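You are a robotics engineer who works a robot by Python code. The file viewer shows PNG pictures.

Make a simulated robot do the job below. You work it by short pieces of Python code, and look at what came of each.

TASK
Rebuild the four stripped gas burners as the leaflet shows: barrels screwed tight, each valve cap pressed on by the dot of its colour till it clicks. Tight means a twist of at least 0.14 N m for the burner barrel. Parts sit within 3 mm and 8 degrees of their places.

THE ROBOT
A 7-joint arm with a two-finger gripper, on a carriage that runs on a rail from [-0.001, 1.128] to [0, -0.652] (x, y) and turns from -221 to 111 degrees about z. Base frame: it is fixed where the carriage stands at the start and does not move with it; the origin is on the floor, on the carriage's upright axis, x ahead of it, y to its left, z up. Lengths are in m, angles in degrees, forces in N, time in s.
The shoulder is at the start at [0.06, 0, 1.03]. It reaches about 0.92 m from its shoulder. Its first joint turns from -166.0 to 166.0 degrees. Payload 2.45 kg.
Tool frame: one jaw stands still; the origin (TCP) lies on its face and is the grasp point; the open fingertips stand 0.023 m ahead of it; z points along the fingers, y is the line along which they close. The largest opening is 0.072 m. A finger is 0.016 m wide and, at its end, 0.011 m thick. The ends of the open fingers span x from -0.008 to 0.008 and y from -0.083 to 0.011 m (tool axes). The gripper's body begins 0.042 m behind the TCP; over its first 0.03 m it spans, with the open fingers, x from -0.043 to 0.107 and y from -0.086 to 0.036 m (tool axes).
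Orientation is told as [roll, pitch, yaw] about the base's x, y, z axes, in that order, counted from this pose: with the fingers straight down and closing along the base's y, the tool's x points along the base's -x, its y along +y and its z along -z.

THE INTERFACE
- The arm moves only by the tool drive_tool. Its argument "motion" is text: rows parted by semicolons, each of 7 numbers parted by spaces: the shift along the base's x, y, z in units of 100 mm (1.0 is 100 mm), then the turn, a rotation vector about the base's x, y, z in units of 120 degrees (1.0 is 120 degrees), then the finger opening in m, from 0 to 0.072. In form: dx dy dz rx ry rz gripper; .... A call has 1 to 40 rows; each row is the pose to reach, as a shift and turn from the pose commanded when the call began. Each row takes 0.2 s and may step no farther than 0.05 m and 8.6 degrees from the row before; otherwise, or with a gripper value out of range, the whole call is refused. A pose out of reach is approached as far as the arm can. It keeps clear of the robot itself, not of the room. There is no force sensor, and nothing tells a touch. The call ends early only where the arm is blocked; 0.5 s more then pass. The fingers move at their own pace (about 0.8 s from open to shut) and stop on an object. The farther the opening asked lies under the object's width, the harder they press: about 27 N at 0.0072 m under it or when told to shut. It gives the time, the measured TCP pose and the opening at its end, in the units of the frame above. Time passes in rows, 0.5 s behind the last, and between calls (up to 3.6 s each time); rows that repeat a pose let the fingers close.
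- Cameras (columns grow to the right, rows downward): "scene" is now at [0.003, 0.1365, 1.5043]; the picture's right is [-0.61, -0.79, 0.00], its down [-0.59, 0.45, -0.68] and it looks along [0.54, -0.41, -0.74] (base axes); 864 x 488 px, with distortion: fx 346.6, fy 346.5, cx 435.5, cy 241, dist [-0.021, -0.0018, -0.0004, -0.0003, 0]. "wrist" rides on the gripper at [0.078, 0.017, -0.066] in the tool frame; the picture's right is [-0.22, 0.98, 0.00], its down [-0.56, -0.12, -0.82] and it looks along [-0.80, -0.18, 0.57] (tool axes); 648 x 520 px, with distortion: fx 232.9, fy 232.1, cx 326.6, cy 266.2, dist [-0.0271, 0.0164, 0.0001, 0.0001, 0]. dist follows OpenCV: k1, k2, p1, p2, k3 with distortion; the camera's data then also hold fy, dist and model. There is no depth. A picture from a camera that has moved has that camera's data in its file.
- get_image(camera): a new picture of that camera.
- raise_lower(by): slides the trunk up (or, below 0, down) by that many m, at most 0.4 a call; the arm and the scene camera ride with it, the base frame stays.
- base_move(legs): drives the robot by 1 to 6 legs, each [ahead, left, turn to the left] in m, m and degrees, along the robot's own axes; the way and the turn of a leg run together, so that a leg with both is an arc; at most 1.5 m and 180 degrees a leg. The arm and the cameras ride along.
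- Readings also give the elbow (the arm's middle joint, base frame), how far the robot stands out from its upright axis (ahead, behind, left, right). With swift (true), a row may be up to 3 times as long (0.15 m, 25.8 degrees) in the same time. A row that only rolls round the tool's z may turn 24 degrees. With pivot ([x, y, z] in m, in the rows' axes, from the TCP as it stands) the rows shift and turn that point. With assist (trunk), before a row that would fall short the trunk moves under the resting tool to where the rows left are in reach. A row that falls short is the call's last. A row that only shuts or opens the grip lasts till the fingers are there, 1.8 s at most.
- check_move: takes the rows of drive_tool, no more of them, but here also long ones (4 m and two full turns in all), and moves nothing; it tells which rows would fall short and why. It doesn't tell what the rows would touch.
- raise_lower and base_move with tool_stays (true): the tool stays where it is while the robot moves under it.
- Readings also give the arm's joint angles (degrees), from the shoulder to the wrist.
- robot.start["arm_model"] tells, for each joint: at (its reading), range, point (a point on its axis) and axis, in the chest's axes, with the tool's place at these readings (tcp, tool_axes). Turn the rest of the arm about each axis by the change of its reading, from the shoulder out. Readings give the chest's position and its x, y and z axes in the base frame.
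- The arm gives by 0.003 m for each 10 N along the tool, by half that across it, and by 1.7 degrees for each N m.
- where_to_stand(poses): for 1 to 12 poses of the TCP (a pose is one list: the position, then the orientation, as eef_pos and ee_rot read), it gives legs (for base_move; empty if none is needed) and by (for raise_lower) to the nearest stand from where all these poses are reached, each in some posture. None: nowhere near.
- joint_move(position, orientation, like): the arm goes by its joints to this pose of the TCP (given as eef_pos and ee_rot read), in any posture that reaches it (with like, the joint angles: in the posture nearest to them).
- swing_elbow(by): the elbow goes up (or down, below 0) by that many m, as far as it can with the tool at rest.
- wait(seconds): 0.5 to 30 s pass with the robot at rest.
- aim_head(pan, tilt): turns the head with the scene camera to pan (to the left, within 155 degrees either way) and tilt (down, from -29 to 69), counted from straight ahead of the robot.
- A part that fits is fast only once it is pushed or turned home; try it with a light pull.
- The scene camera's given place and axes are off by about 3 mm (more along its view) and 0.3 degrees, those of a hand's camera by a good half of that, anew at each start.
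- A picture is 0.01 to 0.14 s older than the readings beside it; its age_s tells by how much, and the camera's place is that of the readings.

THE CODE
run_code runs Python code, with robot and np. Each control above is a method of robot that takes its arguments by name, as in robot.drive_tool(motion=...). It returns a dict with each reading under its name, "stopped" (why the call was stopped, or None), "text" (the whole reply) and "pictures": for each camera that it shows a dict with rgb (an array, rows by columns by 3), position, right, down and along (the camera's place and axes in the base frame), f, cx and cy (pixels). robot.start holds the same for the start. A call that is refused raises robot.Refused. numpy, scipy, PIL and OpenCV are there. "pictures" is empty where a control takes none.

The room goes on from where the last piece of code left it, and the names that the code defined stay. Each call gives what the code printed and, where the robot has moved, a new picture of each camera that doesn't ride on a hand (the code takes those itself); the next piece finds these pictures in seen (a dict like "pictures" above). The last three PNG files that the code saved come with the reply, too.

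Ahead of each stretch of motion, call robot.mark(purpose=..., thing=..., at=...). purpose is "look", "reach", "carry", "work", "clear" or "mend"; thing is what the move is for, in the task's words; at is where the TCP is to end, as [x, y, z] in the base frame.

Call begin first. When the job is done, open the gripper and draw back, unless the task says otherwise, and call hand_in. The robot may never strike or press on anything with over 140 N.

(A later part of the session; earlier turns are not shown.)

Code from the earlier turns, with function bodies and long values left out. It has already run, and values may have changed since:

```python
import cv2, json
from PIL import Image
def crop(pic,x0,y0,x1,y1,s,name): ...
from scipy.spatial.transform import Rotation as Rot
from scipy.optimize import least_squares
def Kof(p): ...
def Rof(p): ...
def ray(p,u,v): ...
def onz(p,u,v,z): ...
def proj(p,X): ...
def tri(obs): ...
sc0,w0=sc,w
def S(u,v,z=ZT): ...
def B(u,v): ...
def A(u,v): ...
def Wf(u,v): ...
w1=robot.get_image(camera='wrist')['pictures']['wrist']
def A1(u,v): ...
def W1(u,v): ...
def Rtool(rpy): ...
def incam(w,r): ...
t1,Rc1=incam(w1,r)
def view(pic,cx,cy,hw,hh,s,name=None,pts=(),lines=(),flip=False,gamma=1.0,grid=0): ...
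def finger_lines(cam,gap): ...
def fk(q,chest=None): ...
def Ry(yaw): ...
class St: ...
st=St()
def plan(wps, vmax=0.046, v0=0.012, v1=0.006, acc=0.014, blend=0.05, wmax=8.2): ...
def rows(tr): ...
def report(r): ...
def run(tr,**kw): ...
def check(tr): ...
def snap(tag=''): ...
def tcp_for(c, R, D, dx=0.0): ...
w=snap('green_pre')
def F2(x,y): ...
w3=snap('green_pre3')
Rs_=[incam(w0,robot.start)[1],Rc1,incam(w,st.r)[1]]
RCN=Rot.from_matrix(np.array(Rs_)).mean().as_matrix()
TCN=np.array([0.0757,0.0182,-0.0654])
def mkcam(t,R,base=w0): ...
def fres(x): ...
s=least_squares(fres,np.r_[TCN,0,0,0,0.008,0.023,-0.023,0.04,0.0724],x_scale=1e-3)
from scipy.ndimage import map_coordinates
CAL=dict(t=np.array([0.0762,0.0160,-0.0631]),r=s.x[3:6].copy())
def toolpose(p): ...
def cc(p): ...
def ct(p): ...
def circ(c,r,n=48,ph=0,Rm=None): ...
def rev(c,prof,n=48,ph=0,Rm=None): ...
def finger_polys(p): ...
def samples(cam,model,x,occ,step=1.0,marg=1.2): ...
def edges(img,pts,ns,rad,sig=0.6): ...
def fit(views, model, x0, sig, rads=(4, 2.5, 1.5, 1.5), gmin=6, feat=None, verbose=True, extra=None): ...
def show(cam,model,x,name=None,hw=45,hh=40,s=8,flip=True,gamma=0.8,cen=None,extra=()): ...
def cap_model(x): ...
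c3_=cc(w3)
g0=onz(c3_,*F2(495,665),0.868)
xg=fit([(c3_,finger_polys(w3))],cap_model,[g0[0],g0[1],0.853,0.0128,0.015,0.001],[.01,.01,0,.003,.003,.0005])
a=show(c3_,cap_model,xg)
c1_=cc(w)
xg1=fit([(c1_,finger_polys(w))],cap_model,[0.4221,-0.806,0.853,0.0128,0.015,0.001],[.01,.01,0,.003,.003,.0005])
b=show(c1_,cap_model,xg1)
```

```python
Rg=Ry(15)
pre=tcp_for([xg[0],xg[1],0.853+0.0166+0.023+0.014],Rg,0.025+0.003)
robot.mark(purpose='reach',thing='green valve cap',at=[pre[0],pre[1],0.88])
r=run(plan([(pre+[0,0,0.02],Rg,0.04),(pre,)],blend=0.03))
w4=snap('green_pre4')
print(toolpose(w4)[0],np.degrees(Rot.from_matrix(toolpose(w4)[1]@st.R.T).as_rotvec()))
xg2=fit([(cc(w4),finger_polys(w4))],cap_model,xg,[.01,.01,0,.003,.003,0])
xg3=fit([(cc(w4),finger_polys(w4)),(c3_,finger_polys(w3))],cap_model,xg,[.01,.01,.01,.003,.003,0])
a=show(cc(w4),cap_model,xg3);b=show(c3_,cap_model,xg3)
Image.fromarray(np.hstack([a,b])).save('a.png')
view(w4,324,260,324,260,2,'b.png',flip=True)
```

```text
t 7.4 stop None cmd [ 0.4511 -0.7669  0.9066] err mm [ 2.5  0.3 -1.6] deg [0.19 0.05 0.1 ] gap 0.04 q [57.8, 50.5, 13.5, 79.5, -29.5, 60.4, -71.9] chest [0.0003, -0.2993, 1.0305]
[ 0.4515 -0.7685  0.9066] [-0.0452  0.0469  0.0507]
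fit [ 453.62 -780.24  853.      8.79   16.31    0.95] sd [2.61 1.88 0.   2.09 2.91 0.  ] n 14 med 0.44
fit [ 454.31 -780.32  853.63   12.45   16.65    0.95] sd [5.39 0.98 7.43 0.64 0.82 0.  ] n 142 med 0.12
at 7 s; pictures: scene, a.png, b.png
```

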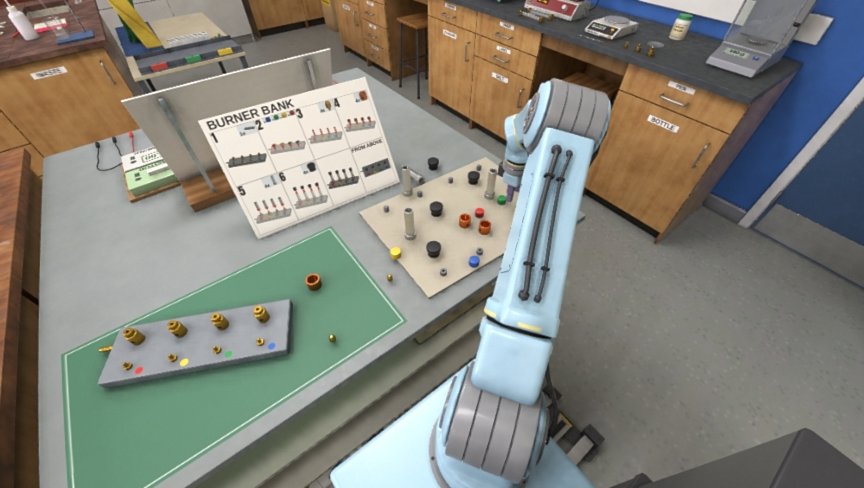

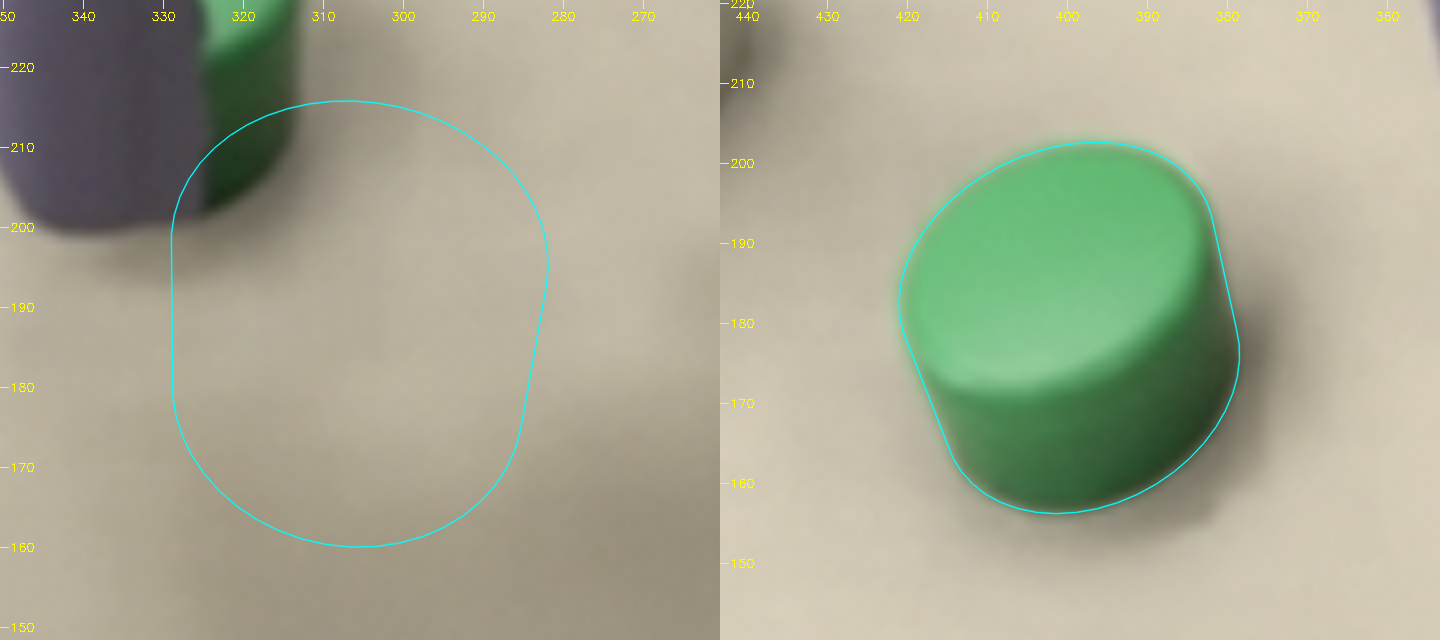

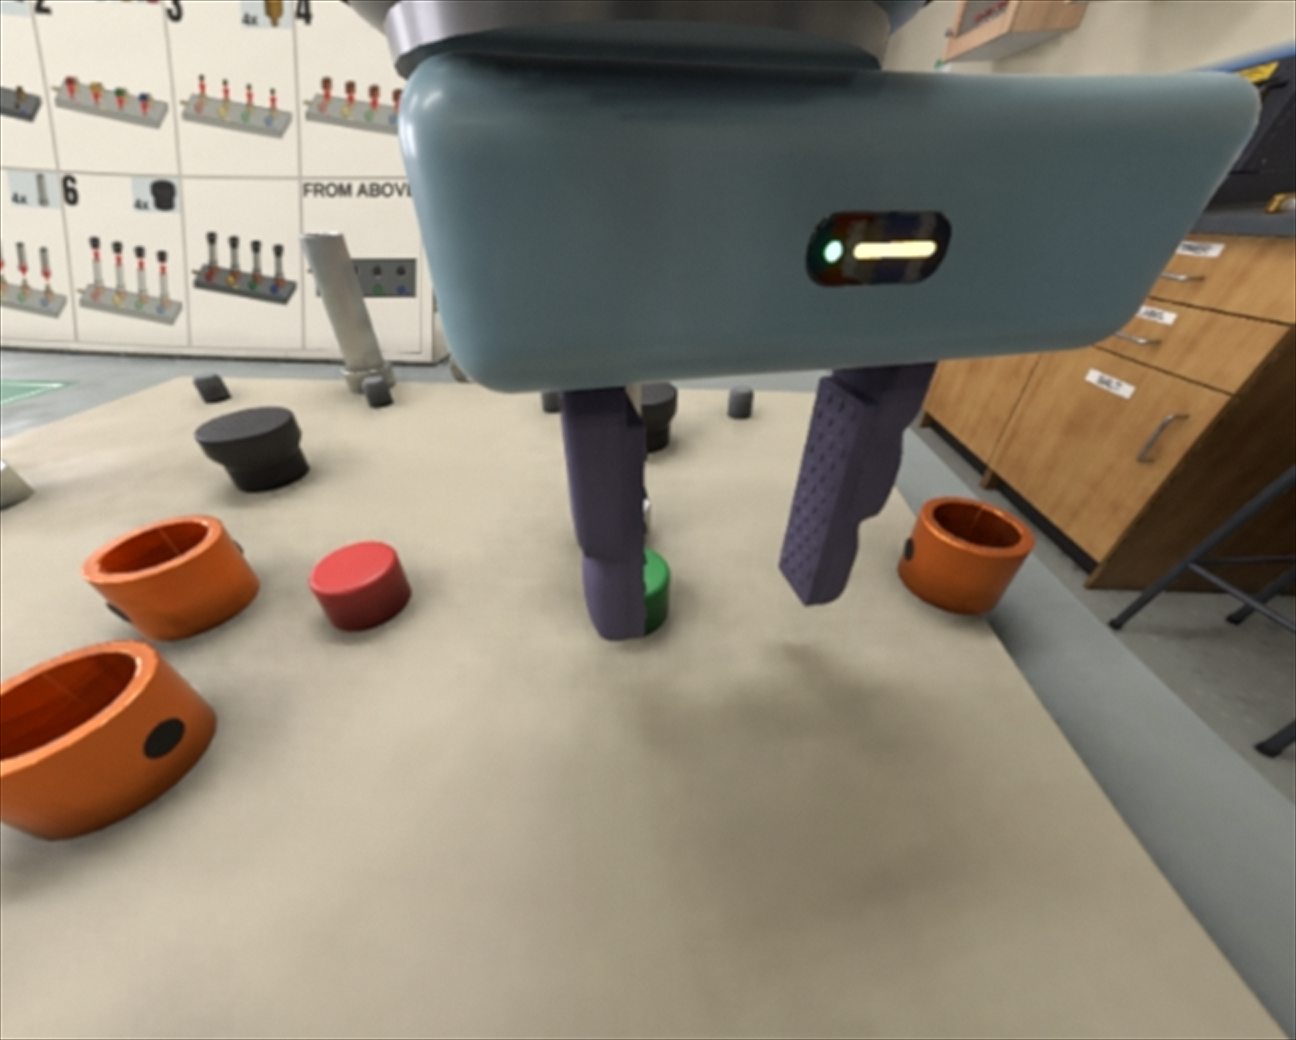

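```python
w5=snap('green_pre5')
d=np.abs(w5['rgb'].astype(int)-w4['rgb'].astype(int)).max(2);print(d.max())
c5=cc(w5)
g0=onz(c5,332,228,0.8695);print(g0)
xg2=fit([(c5,finger_polys(w5))],cap_model,[g0[0],g0[1],0.853,0.0125,0.0166,0.00095],[.01,.01,0,0,0,0],rads=(6,4,2,1.5))
show(c5,cap_model,xg2,'a.png',hw=60,hh=60)
sc3=seen['scene']
view(sc3,490,195,60,45,10,'b.png',pts=[proj(sc3,[xg2[0],xg2[1],0.8696])])
def barrel_model(x): # x,y,z0,r,h,rn,hn
    return [dict(X=rev(x[:3],[(x[3],x[6]),(x[3],x[4])]),hid=[1]),dict(X=rev(x[:3],[(x[5],0),(x[5],x[6])]),hid=[0])]
xb=fit([(c3_,finger_polys(w3))],barrel_model,[0.5195,-0.753,0.853,0.011,0.092,0.015,0.012],[.01,.01,0,.003,.01,.003,.003],rads=(6,4,2,1.5))
show(c3_,barrel_model,xb,'c.png',hw=70,hh=75,s=6)
```

```text
7
[ 0.4758 -0.7649  0.8695]
fit [ 481.03 -764.46  853.     12.5    16.6     0.95] sd [0.13 0.05 0.   0.   0.   0.  ] n 49 med 0.13
fit [ 517.63 -754.52  853.     11.31   89.96   14.89   11.58] sd [0.13 0.02 0.   0.02 0.07 0.08 0.33] n 320 med 0.15
at 7 s; pictures: a.png, b.png, c.png
```

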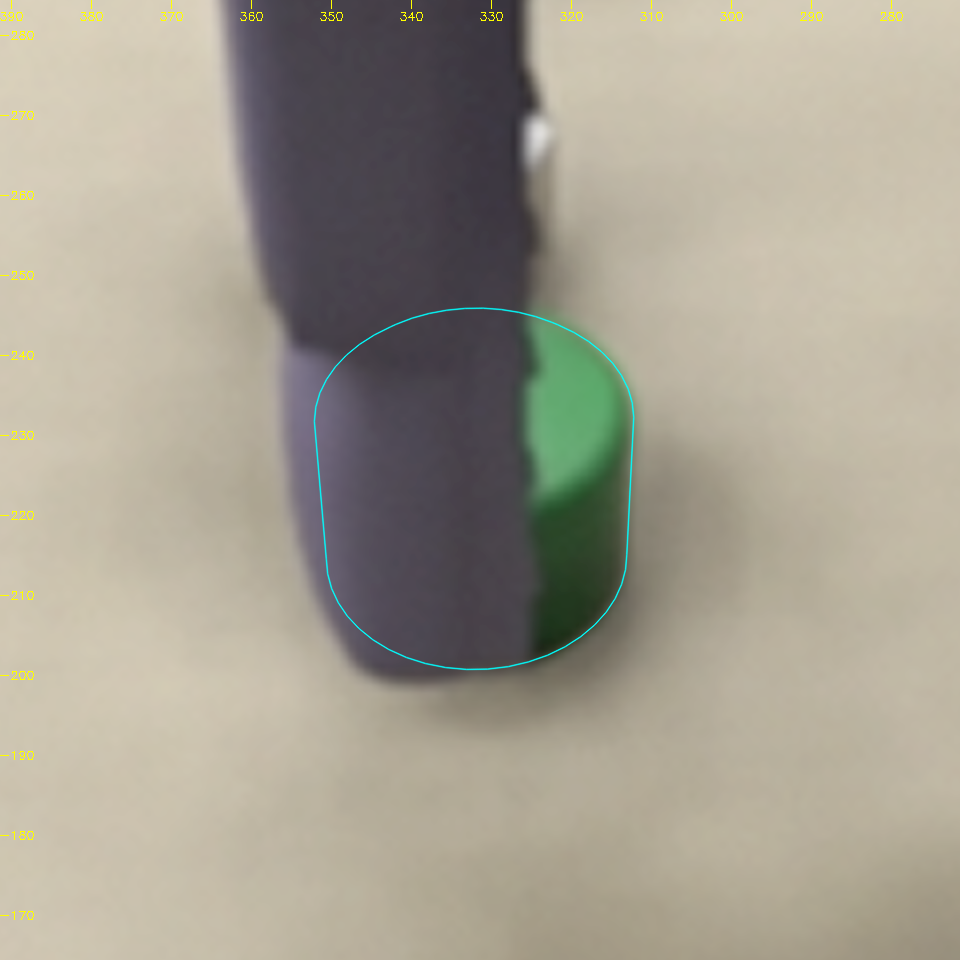

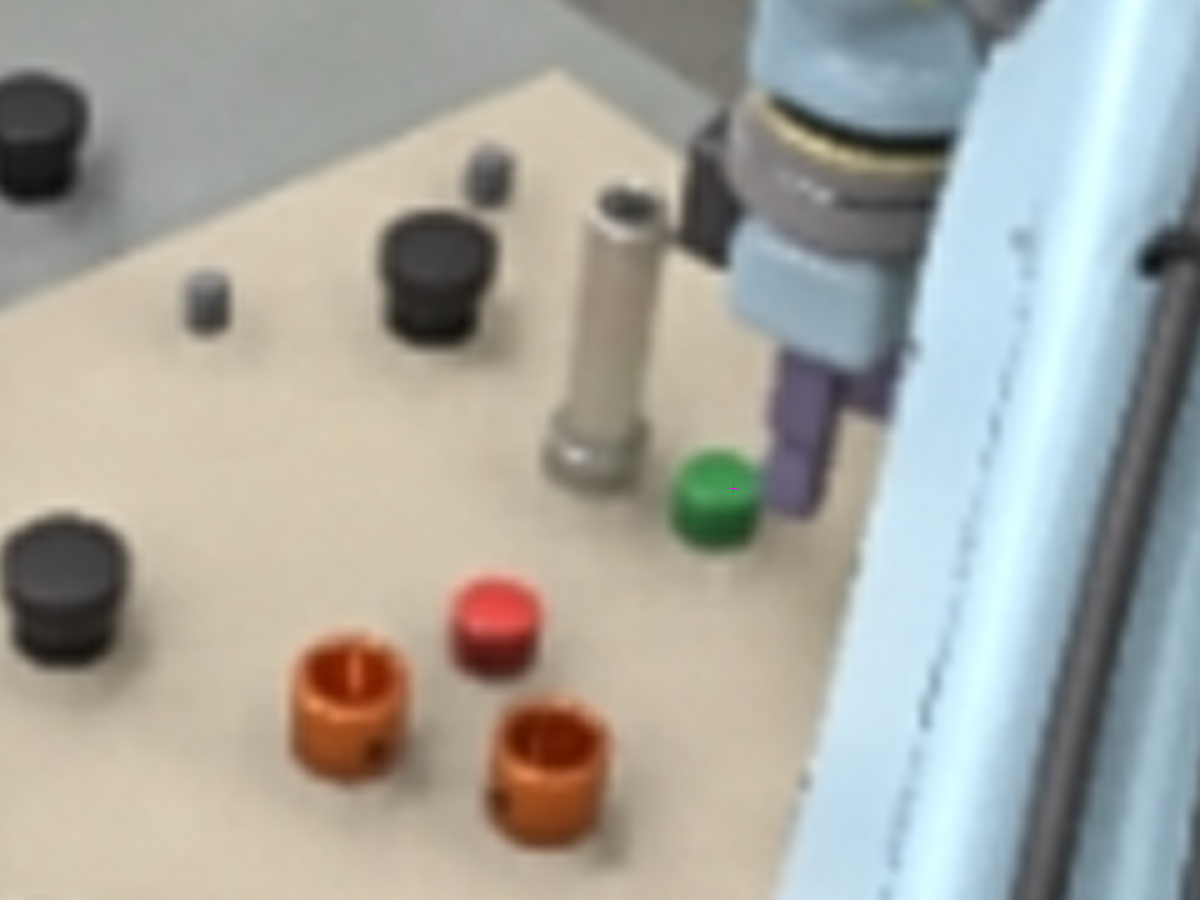

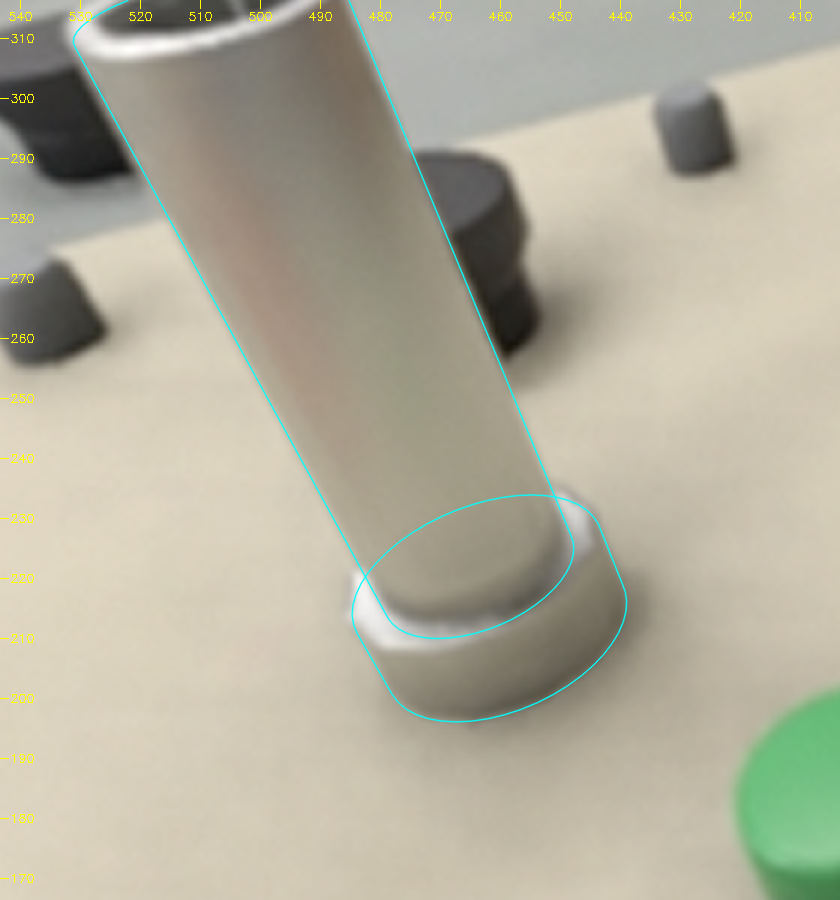

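```python
xr=fit([(c5,finger_polys(w5))],cap_model,[0.478,-0.675,0.853,0.0125,0.0166,0.00095],[.01,.01,0,.002,.002,0],rads=(7,4,2,1.5))
xr1=fit([(c3_,finger_polys(w3))],cap_model,xr,[.01,.01,0,.002,.002,0],rads=(7,4,2,1.5))
xr2=fit([(c5,finger_polys(w5)),(c3_,finger_polys(w3))],cap_model,xr,[.01,.01,.01,.002,.002,0],rads=(5,3,2,1.5))
a=show(c5,cap_model,xr2,hw=55,s=6);b=show(c3_,cap_model,xr2,hw=55,s=6)
Image.fromarray(np.hstack([a,b])).save('a.png')
view(w5,545,440,103,80,6,'b.png',flip=True)
```

```text
fit [ 478.9  -676.39  853.     12.6    17.04    0.95] sd [0.06 0.06 0.   0.04 0.09 0.  ] n 149 med 0.11
fit [ 476.93 -677.89  853.     12.49   16.69    0.95] sd [0.04 0.03 0.   0.02 0.06 0.  ] n 196 med 0.02
fit [ 477.98 -677.22  854.09   12.56   16.76    0.95] sd [0.2  0.16 0.21 0.03 0.08 0.  ] n 191 med 0.12
at 7 s; pictures: a.png, b.png
```

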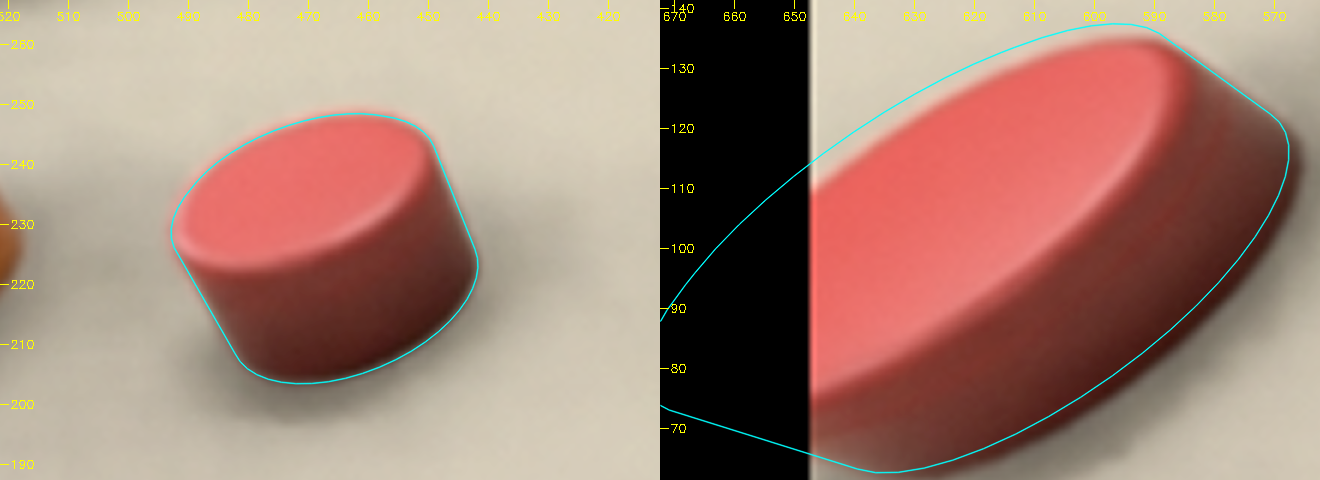

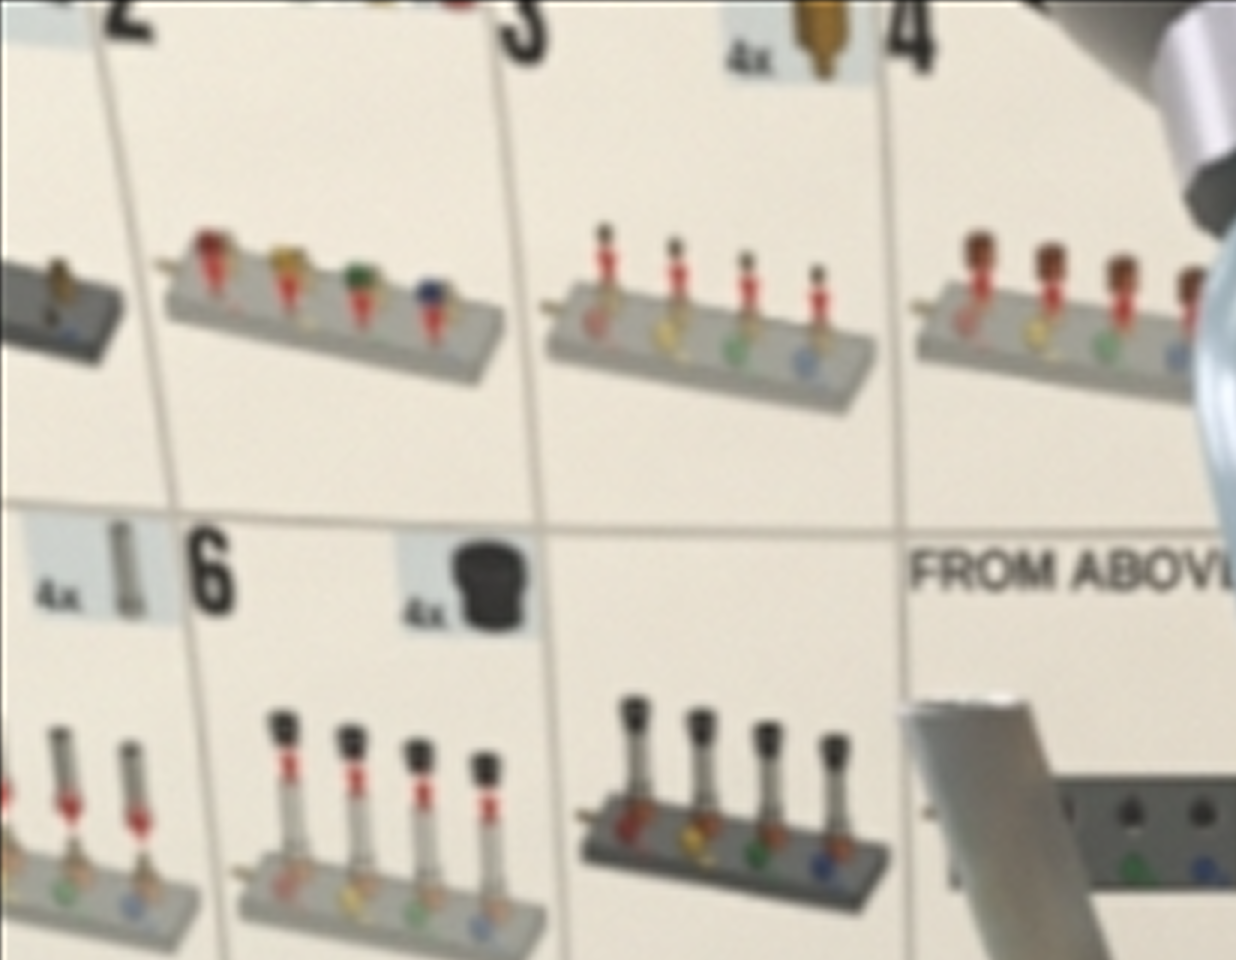

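```python
ZB=0.854
def off(p): return toolpose(p)[0]-p['cmd'][0]
CAPD=[0.0125,0.0167,0.00095]
xg2=fit([(c5,finger_polys(w5))],cap_model,[*xg2[:2],ZB,*CAPD],[.01,.01,0,0,0,0])
Rg=Rtool([0,-17,15])
gp=np.array([-0.002,-0.0125-0.0015,0.018])
T=np.array([xg2[0],xg2[1],ZB+0.010])-Rg@gp-off(w5)
print(T)
robot.mark(purpose='reach',thing='green valve cap',at=T.round(3).tolist())
r=run(plan([(T+[0,0,0.022],Rg,0.04)]))
w6=snap('green_pre6');c6=cc(w6);print(off(w6))
xg3=fit([(c6,finger_polys(w6))],cap_model,xg2,[.01,.01,0,0,0,0],rads=(6,4,2,1.5))
xg4=fit([(c6,finger_polys(w6))],cap_model,xg3,[.01,.01,.01,0,0,0])
show(c6,cap_model,xg3,'a.png',hw=80,hh=70,s=6)
view(seen['scene'],490,195,60,45,10,'b.png')
```

```text
fit [ 480.03 -764.4   854.     12.5    16.7     0.95] sd [0.11 0.04 0.   0.   0.   0.  ] n 50 med 0.12
[ 0.4691 -0.7512  0.8806]
t 8.8 stop None cmd [ 0.4691 -0.7512  0.9026] err mm [ 2.5 -0.1  0.5] deg [-0.03  0.1   0.2 ] gap 0.04 q [67.4, 50.7, 25.0, 85.5, -17.7, 46.6, -75.3] chest [0.0006, -0.2994, 1.0305]
[ 0.0017 -0.0027 -0.0004]
fit [ 481.36 -764.    854.     12.5    16.7     0.95] sd [0.04 0.02 0.   0.   0.   0.  ] n 163 med 0.13
fit [ 480.61 -763.95  854.73   12.5    16.7     0.95] sd [0.14 0.03 0.12 0.   0.   0.  ] n 163 med 0.12
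at 9 s; pictures: scene, a.png, b.png
```

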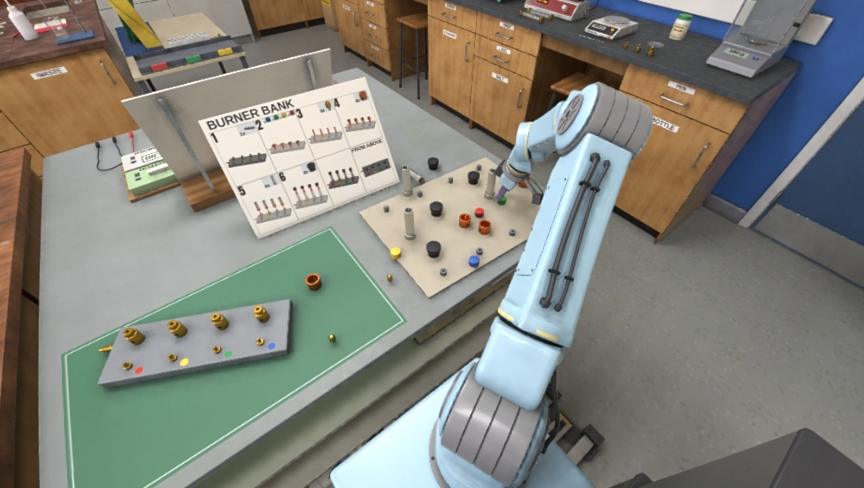

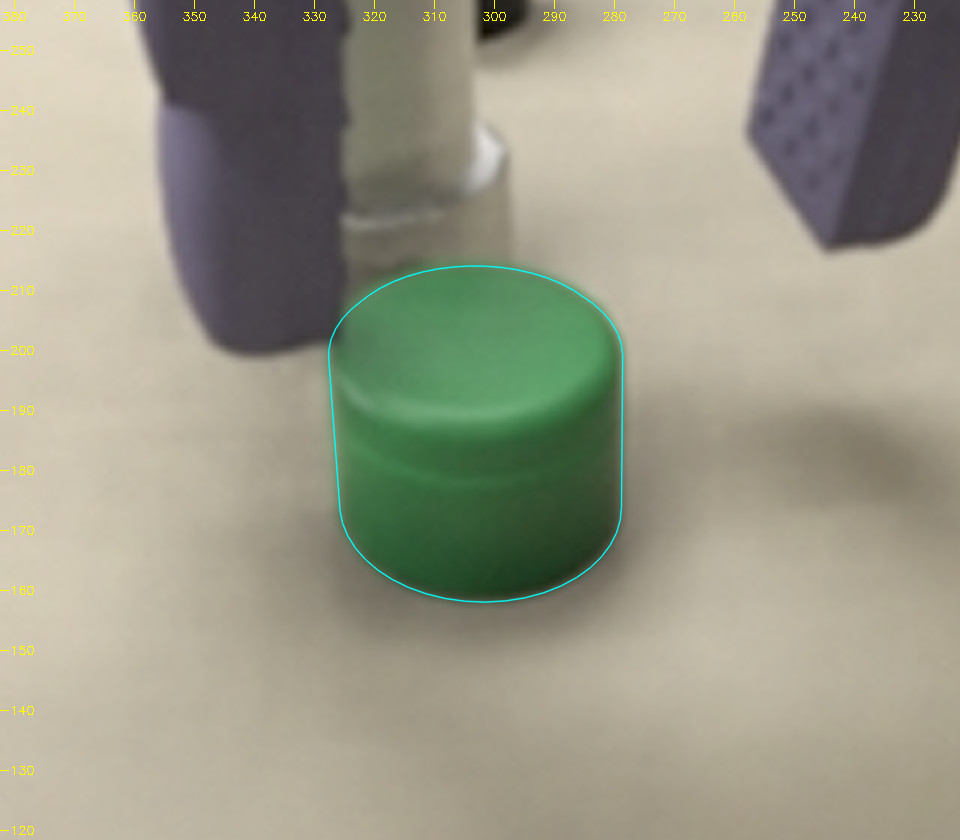

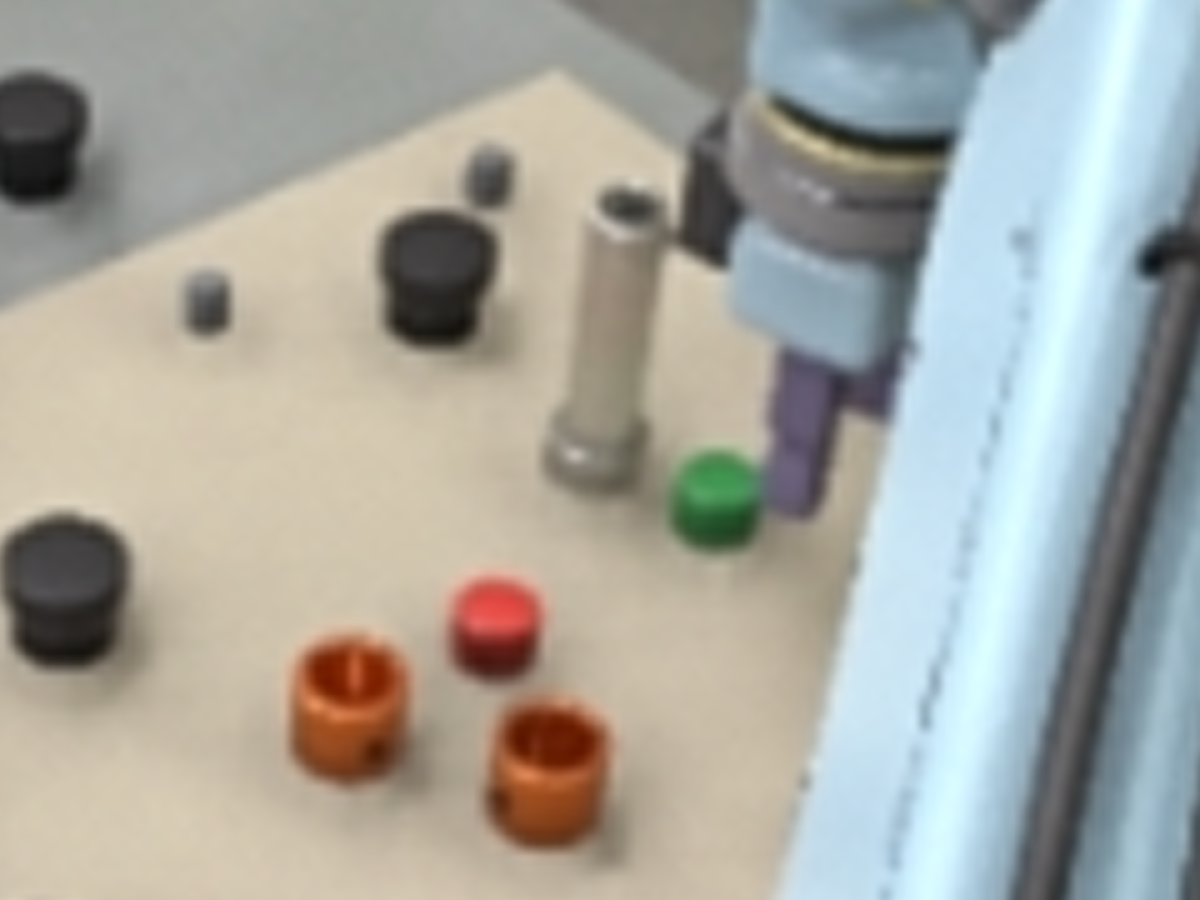

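```python
w7=snap('green_pre7');c7=cc(w7);print(off(w7))
xg3=fit([(c7,finger_polys(w7))],cap_model,xg4,[.01,.01,0,0,0,0])
gp=np.array([-0.002,-0.0125-0.001,0.018])
T=np.array([xg3[0],xg3[1],xg3[2]+0.010])-Rg@gp-off(w7);print(T)
def grip(g,n=1): return [(st.p.copy(),st.R,g)]*n
tr=plan([(T,Rg,0.04)],v0=0.008,v1=0.004,acc=0.004)
r=run(tr+[(T,Rg,0.016)])
w8=snap('green_held');c8=cc(w8);print(off(w8))
xg5=fit([(c8,finger_polys(w8))],cap_model,xg3,[.01,.01,0,0,0,0])
show(c8,cap_model,xg5,'a.png',hw=80,hh=70,s=6)
view(robot.get_image(camera='scene')['pictures']['scene'],510,195,60,45,10,'b.png')
```

```text
[ 0.0017 -0.0027 -0.0004]
fit [ 480.61 -763.95  854.73   12.5    16.7     0.95] sd [0.04 0.02 0.   0.   0.   0.  ] n 163 med 0.12
[ 0.4685 -0.7501  0.8818]
t 10.7 stop None cmd [ 0.4685 -0.7501  0.8818] err mm [ 0.2 -1.6  1.7] deg [0.07 0.12 0.23] gap 0.0237 q [67.3, 52.2, 24.7, 86.3, -17.3, 43.9, -74.7] chest [0.0004, -0.2994, 1.0305]
[ 0.0012 -0.0024  0.    ]
fit [ 480.29 -763.24  854.73   12.5    16.7     0.95] sd [0.05 0.09 0.   0.   0.   0.  ] n 84 med 0.12
at 11 s; pictures: scene, a.png, b.png
```

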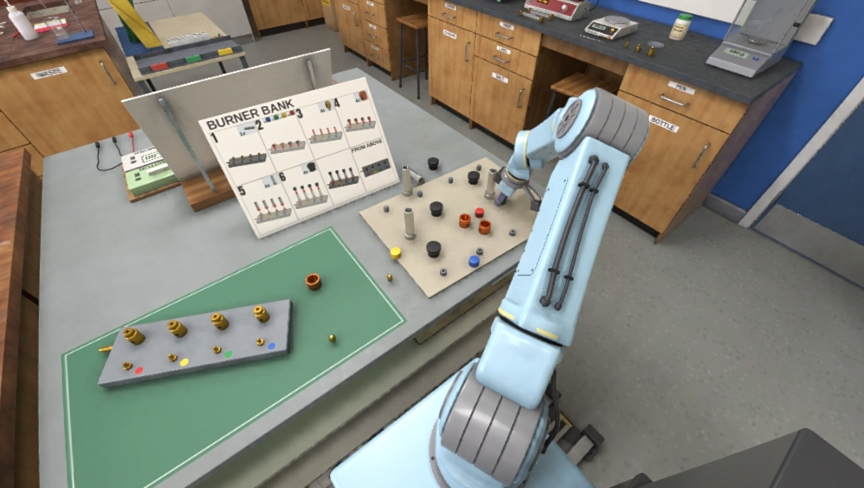

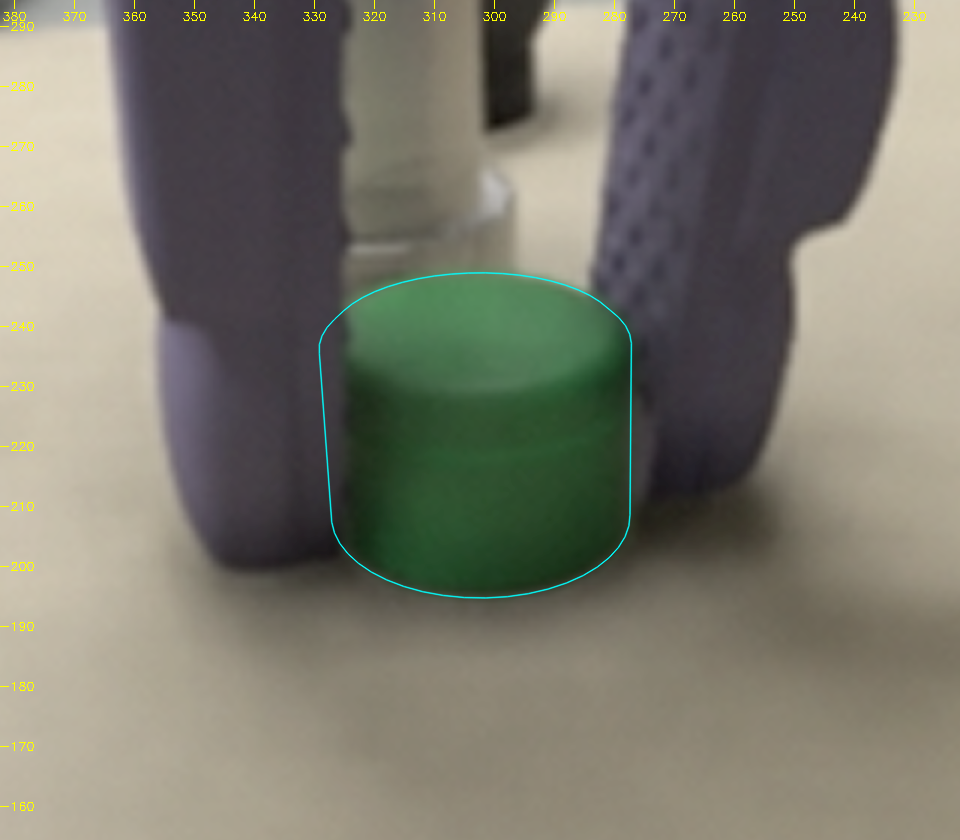

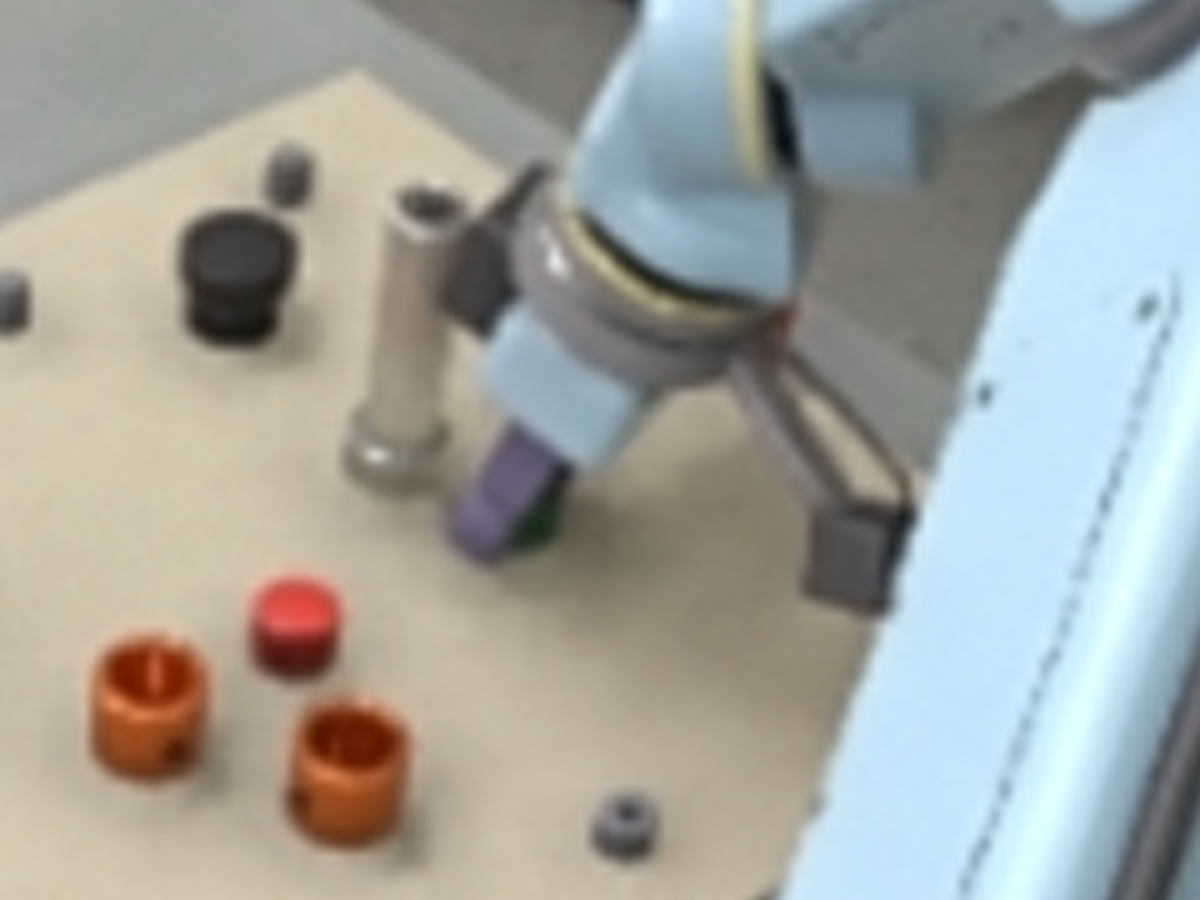

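```python
pt,Rt=toolpose(w8)
held=dict(c=Rt.T@(xg5[:3]-pt),R=Rt.T.copy()); print(held['c'])
Rp=Rtool([0,-17,-25])
s3=np.array([0.489,-0.008,0.889])
T=s3+[0,0,0.035]-Rp@held['c']
robot.mark(purpose='carry',thing='green valve cap',at=(T-[0,0,0.045]).round(3).tolist())
tr=plan([(st.p+[-0.02,-0.005,0.125],),(T+[0,0,0.055],Rp),(T,)],blend=0.06)
check(tr);r=run(tr)
w9=snap('s3_a');c9=cc(w9);print(off(w9))
view(w9,324,200,324,200,2,'a.png',flip=True)
view(w9,300,180,90,70,7,'b.png',flip=True,grid=10)
```

```text
[ 0.0007 -0.0131  0.028 ]
22 rows: every row is in reach
t 15.6 stop None cmd [0.4877 0.0071 0.951 ] err mm [-0.6  0.  -0.5] deg [ 0.13  0.05 -0.07] gap 0.0237 q [-40.2, 34.3, 0.9, 104.7, -38.3, 43.0, 76.2] chest [0.0003, -0.2994, 1.0303]
[-0.003   0.0008 -0.001 ]
at 16 s; pictures: scene, a.png, b.png
```

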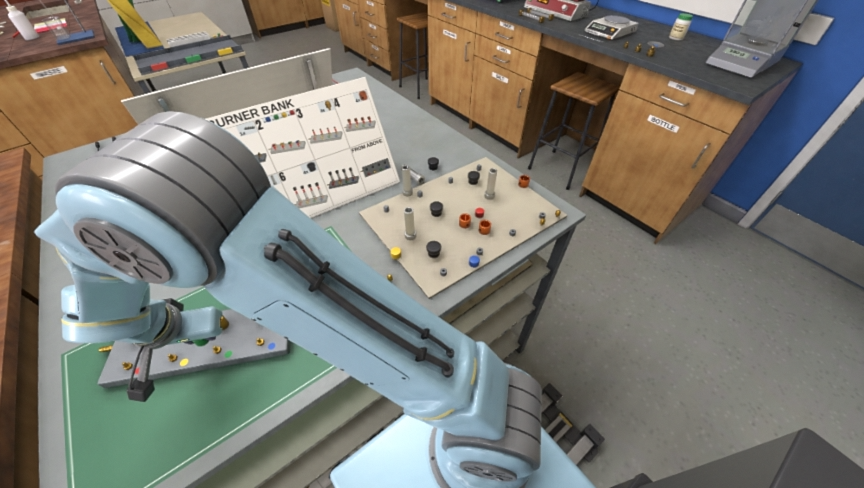

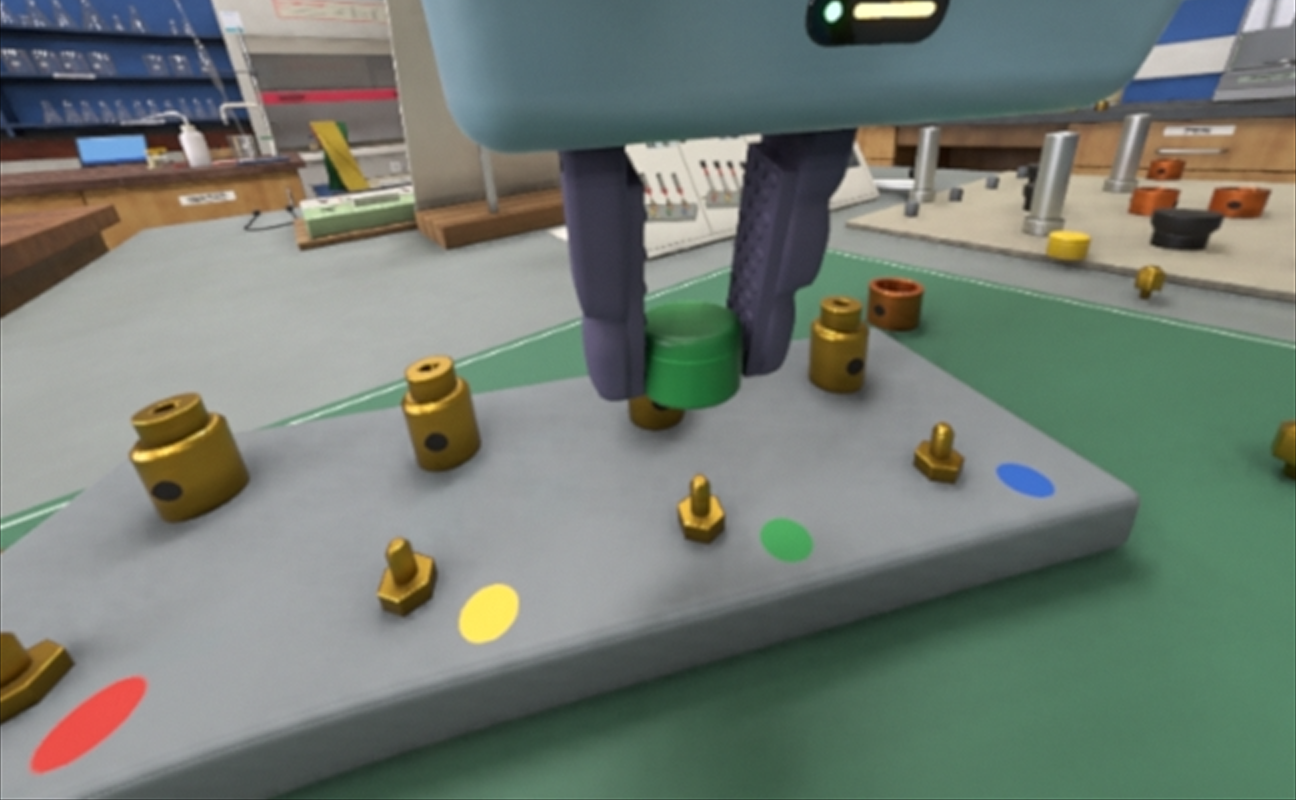

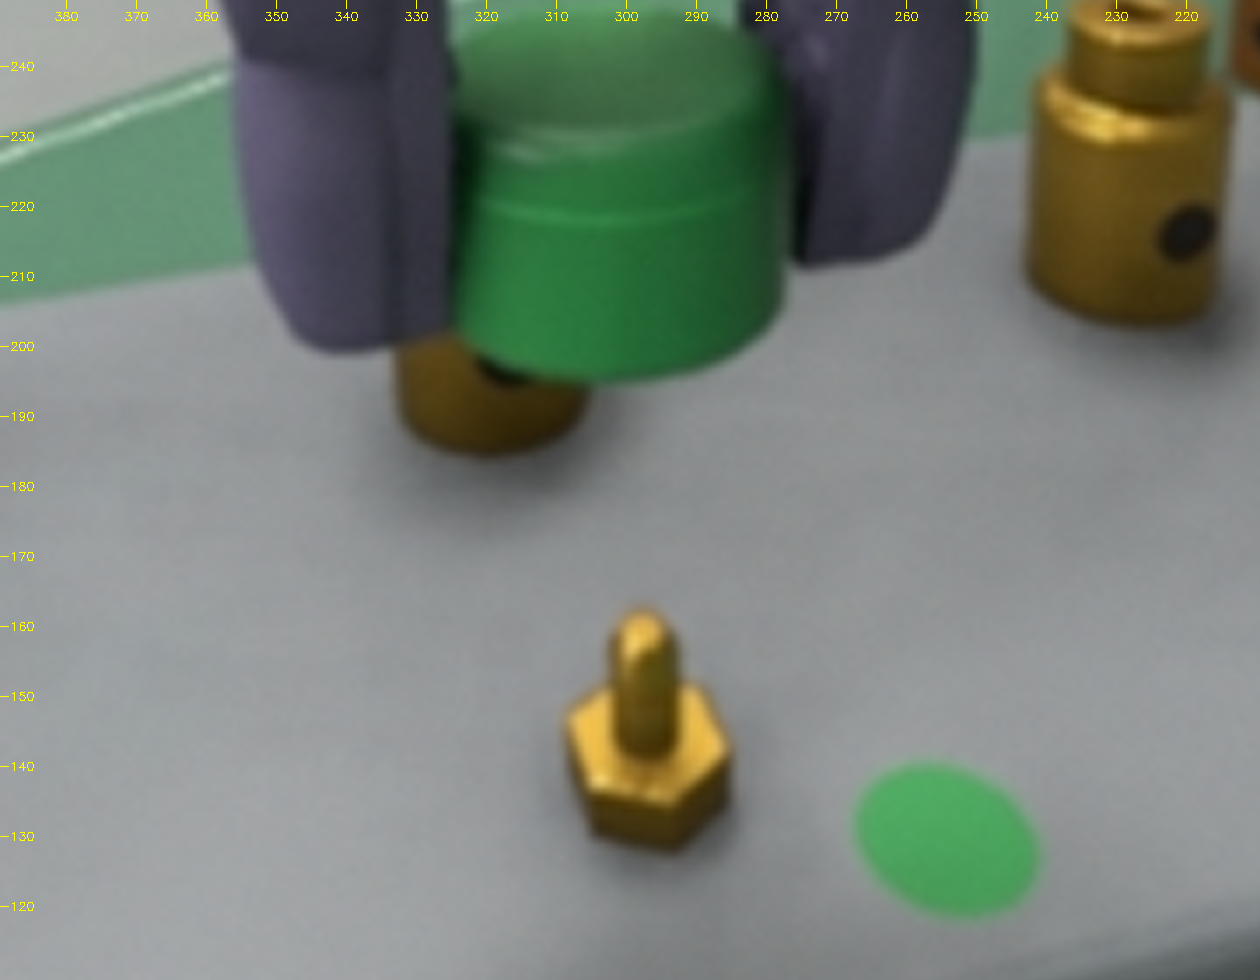

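```python
# bank params: x,y,z,yaw, spacing, stemX, dotX,dotY,dotR, r1,h1,r2,h2,rh, rs,hs, rhex,hhex, ch
BK=np.array([0.557,0.006,0.8745,np.radians(-25), 0.080,-0.0553,-0.0675,-0.0217,0.007, 0.0115,0.026,0.008,0.035,0.003, 0.003,0.016,0.0075,0.005,0.001])
def Rz(a): return Rot.from_rotvec([0,0,a]).as_matrix()
def bpt(x,i,X=0,Y=0,Z=0): return x[:3]+Rz(x[3])@np.array([X,(1.5-i)*x[4]+Y,Z])
HEXPH=0.0
def bank_model(x,dots=(0,1,2,3),posts=(0,1,2,3),stems=(0,1,2,3),tops=None):
    sp,sX,dX,dY,dR,r1,h1,r2,h2,rh,rs,hs,rx,hx,ch=x[4:19];out=[]
    for i in dots: out.append(dict(X=circ(bpt(x,i,dX,dY),dR,32)))
    for i in posts:
        k=len(out);c=bpt(x,i)
        out.append(dict(X=rev(c,[(r1,0),(r1,h1-ch),(r1-ch,h1)],32),hid=[k+1]))
        out.append(dict(X=rev(c,[(r2,h1),(r2,h2-ch),(r2-ch,h2)],32),hid=[k]))
        out.append(dict(X=circ(c+[0,0,h2],rh,20)))
    for i in stems:
        k=len(out);c=bpt(x,i,sX)
        out.append(dict(X=rev(c,[(rx,0),(rx,hx)],6,ph=x[3]+HEXPH),hid=[k+1]))
        out.append(dict(X=rev(c,[(rs,hx),(rs,hs-0.0015),(rs-0.0012,hs)],20),hid=[k]))
    return out
def allshow(cam,model,x,name,s=2,box=(324,200,324,200)):
    _,polys=samples(cam,model,x,[])
    return view(cam,*box,s,name,lines=[np.vstack([q,q[:1]]) for q in polys],flip=True,gamma=0.8)
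def F2b(x,y): return 647-(x/2-0.25),399-(y/2-0.25)
for n,q in dict(red=(90,724),yel=(489,613),grn=(786,539),blu=(1025,480)).items(): print(n,onz(c9,*F2b(*q),0.8745))
for n,q in dict(p1=(164,408),p2=(429,368),p4=(841,302)).items(): print(n,onz(c9,*F2b(*q),0.9095))
for n,q in dict(s2=(398,543),s3=(700,480),s4=(942,426)).items(): print(n,onz(c9,*F2b(*q),0.8905))
allshow(c9,bank_model,BK,'a.png')
```

```text
red [0.5321 0.1198 0.8745]
yel [0.4992 0.0486 0.8745]
grn [ 0.466  -0.0229  0.8745]
blu [ 0.4323 -0.0944  0.8745]
p1 [0.6003 0.1107 0.9095]
p2 [0.5666 0.0394 0.9095]
p4 [ 0.5019 -0.1048  0.9095]
s2 [0.5181 0.0622 0.8905]
s3 [ 0.4846 -0.0088  0.8905]
s4 [ 0.4517 -0.0799  0.8905]
at 16 s; pictures: a.png
```

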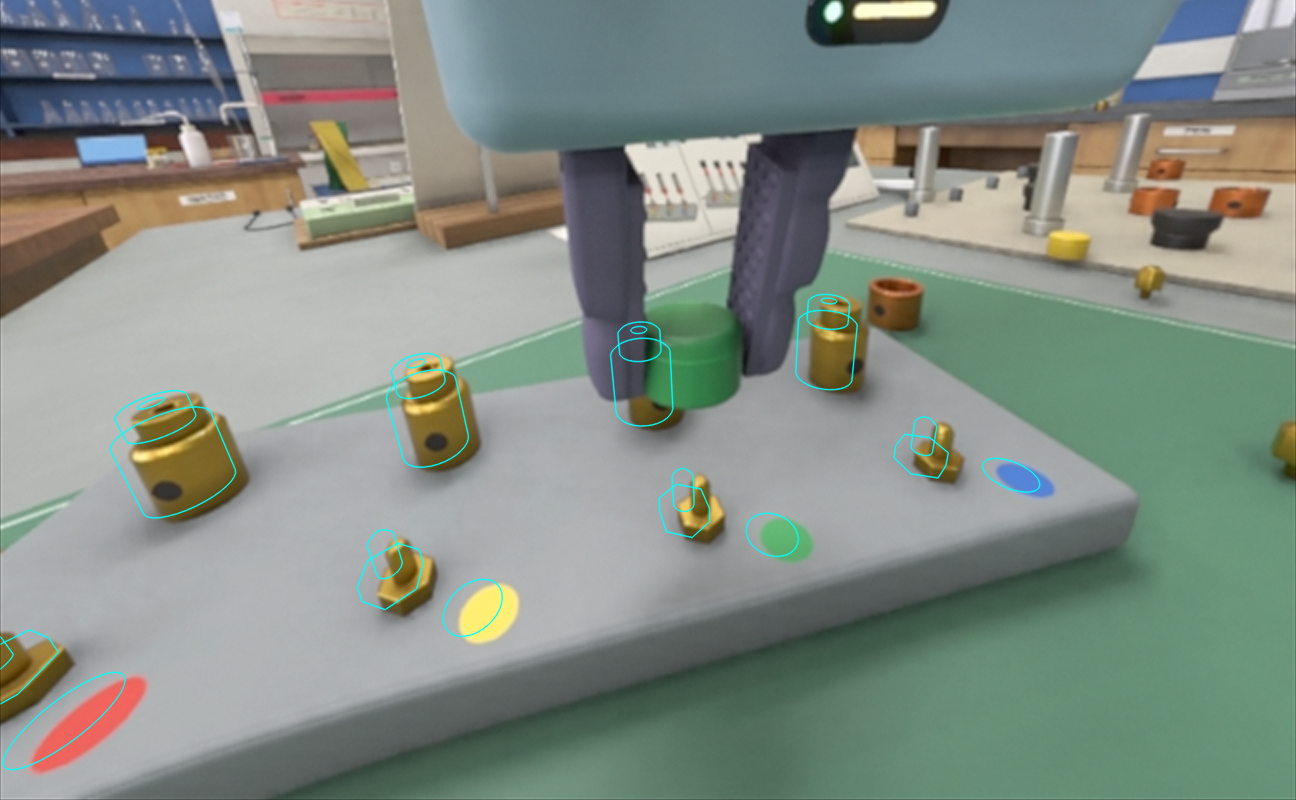

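```python
def Rb(x): return Rot.from_rotvec([x[19],x[20],0]).as_matrix()@Rz(x[3])
def bpt(x,i,X=0,Y=0,Z=0): return x[:3]+Rb(x)@np.array([X,(1.5-i)*x[4]+Y,Z])
HEXPH=np.radians(30)
def bank_model(x,dots=(0,1,2,3),posts=(0,1,2,3),stems=(0,1,2,3)):
    sp,sX,dX,dY,dR,r1,h1,r2,h2,rh,rs,hs,rx,hx,ch=x[4:19];out=[];Rm=Rb(x)
    for i in dots: out.append(dict(X=circ(bpt(x,i,dX,dY,0.0002),dR,32,Rm=Rm)))
    for i in posts:
        k=len(out);c=bpt(x,i)
        out.append(dict(X=rev(c,[(r1,0),(r1,h1-ch),(r1-ch,h1)],32,Rm=Rm),hid=[k+1]))
        out.append(dict(X=rev(c,[(r2,h1),(r2,h2-ch),(r2-ch,h2)],32,Rm=Rm),hid=[k]))
        out.append(dict(X=circ(bpt(x,i,Z=h2),rh,20,Rm=Rm)))
    for i in stems:
        k=len(out);c=bpt(x,i,sX)
        out.append(dict(X=rev(c,[(rx,0),(rx,hx)],6,ph=HEXPH,Rm=Rm),hid=[k+1]))
        out.append(dict(X=rev(c,[(rs,hx),(rs,hs-0.0015),(rs-0.0012,hs)],20,Rm=Rm),hid=[k]))
    return out
BK=np.r_[BK[:19],0,0];BK[:3]=[0.552,0.002,0.873];BK[5]=-0.055;BK[6]=-0.067;BK[7]=-0.022
def heldpoly(p,model,x):
    return samples(cc(p),model,x,[])[1]
capw=lambda p:np.r_[toolpose(p)[0]+toolpose(p)[1]@held['c'],CAPD]
occ9=finger_polys(w9)+heldpoly(w9,cap_model,capw(w9))
sg=np.zeros(21);sg[:4]=[.01,.01,.01,.03]
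BK1=fit([(c9,occ9)],lambda x:bank_model(x,stems=()),BK,sg,rads=(7,5,3))
sg[5:19]=[.002,.002,.002,.001,.001,.002,.001,.002,.001,.001,.002,.001,.001,.0003];sg[19:]=0.004
BK2=fit([(c9,occ9)],bank_model,BK1,sg,rads=(4,3,2,1.5))
allshow(c9,bank_model,BK2,'a.png',s=4,box=(480,150,168,110))
allshow(c9,bank_model,BK2,'b.png',s=7,box=(245,185,100,75))
```

```text
fit [ 553.84    2.82  872.4  -440.17   80.    -55.    -67.    -22.      7.     11.5    26.      8.     35.      3.      3.     16.      7.5     5.      1.
    0.      0.  ] sd [0.03 0.02 0.03 0.2  0.   0.   0.   0.   0.   0.   0.   0.   0.   0.   0.   0.   0.   0.   0.   0.   0.  ] n 928 med 0.5
fit [ 553.54    2.54  872.29 -439.85   80.    -55.96  -66.99  -21.06    6.96   11.28   25.32    7.86   35.79    2.84    2.9    16.65    6.65    6.38    0.14
   -1.39    3.25] sd [0.03 0.02 0.04 0.21 0.   0.04 0.03 0.03 0.01 0.02 0.14 0.04 0.05 0.07 0.03 0.08 0.03 0.09 0.11 0.35 0.54] n 1255 med 0.13
at 16 s; pictures: a.png, b.png
```

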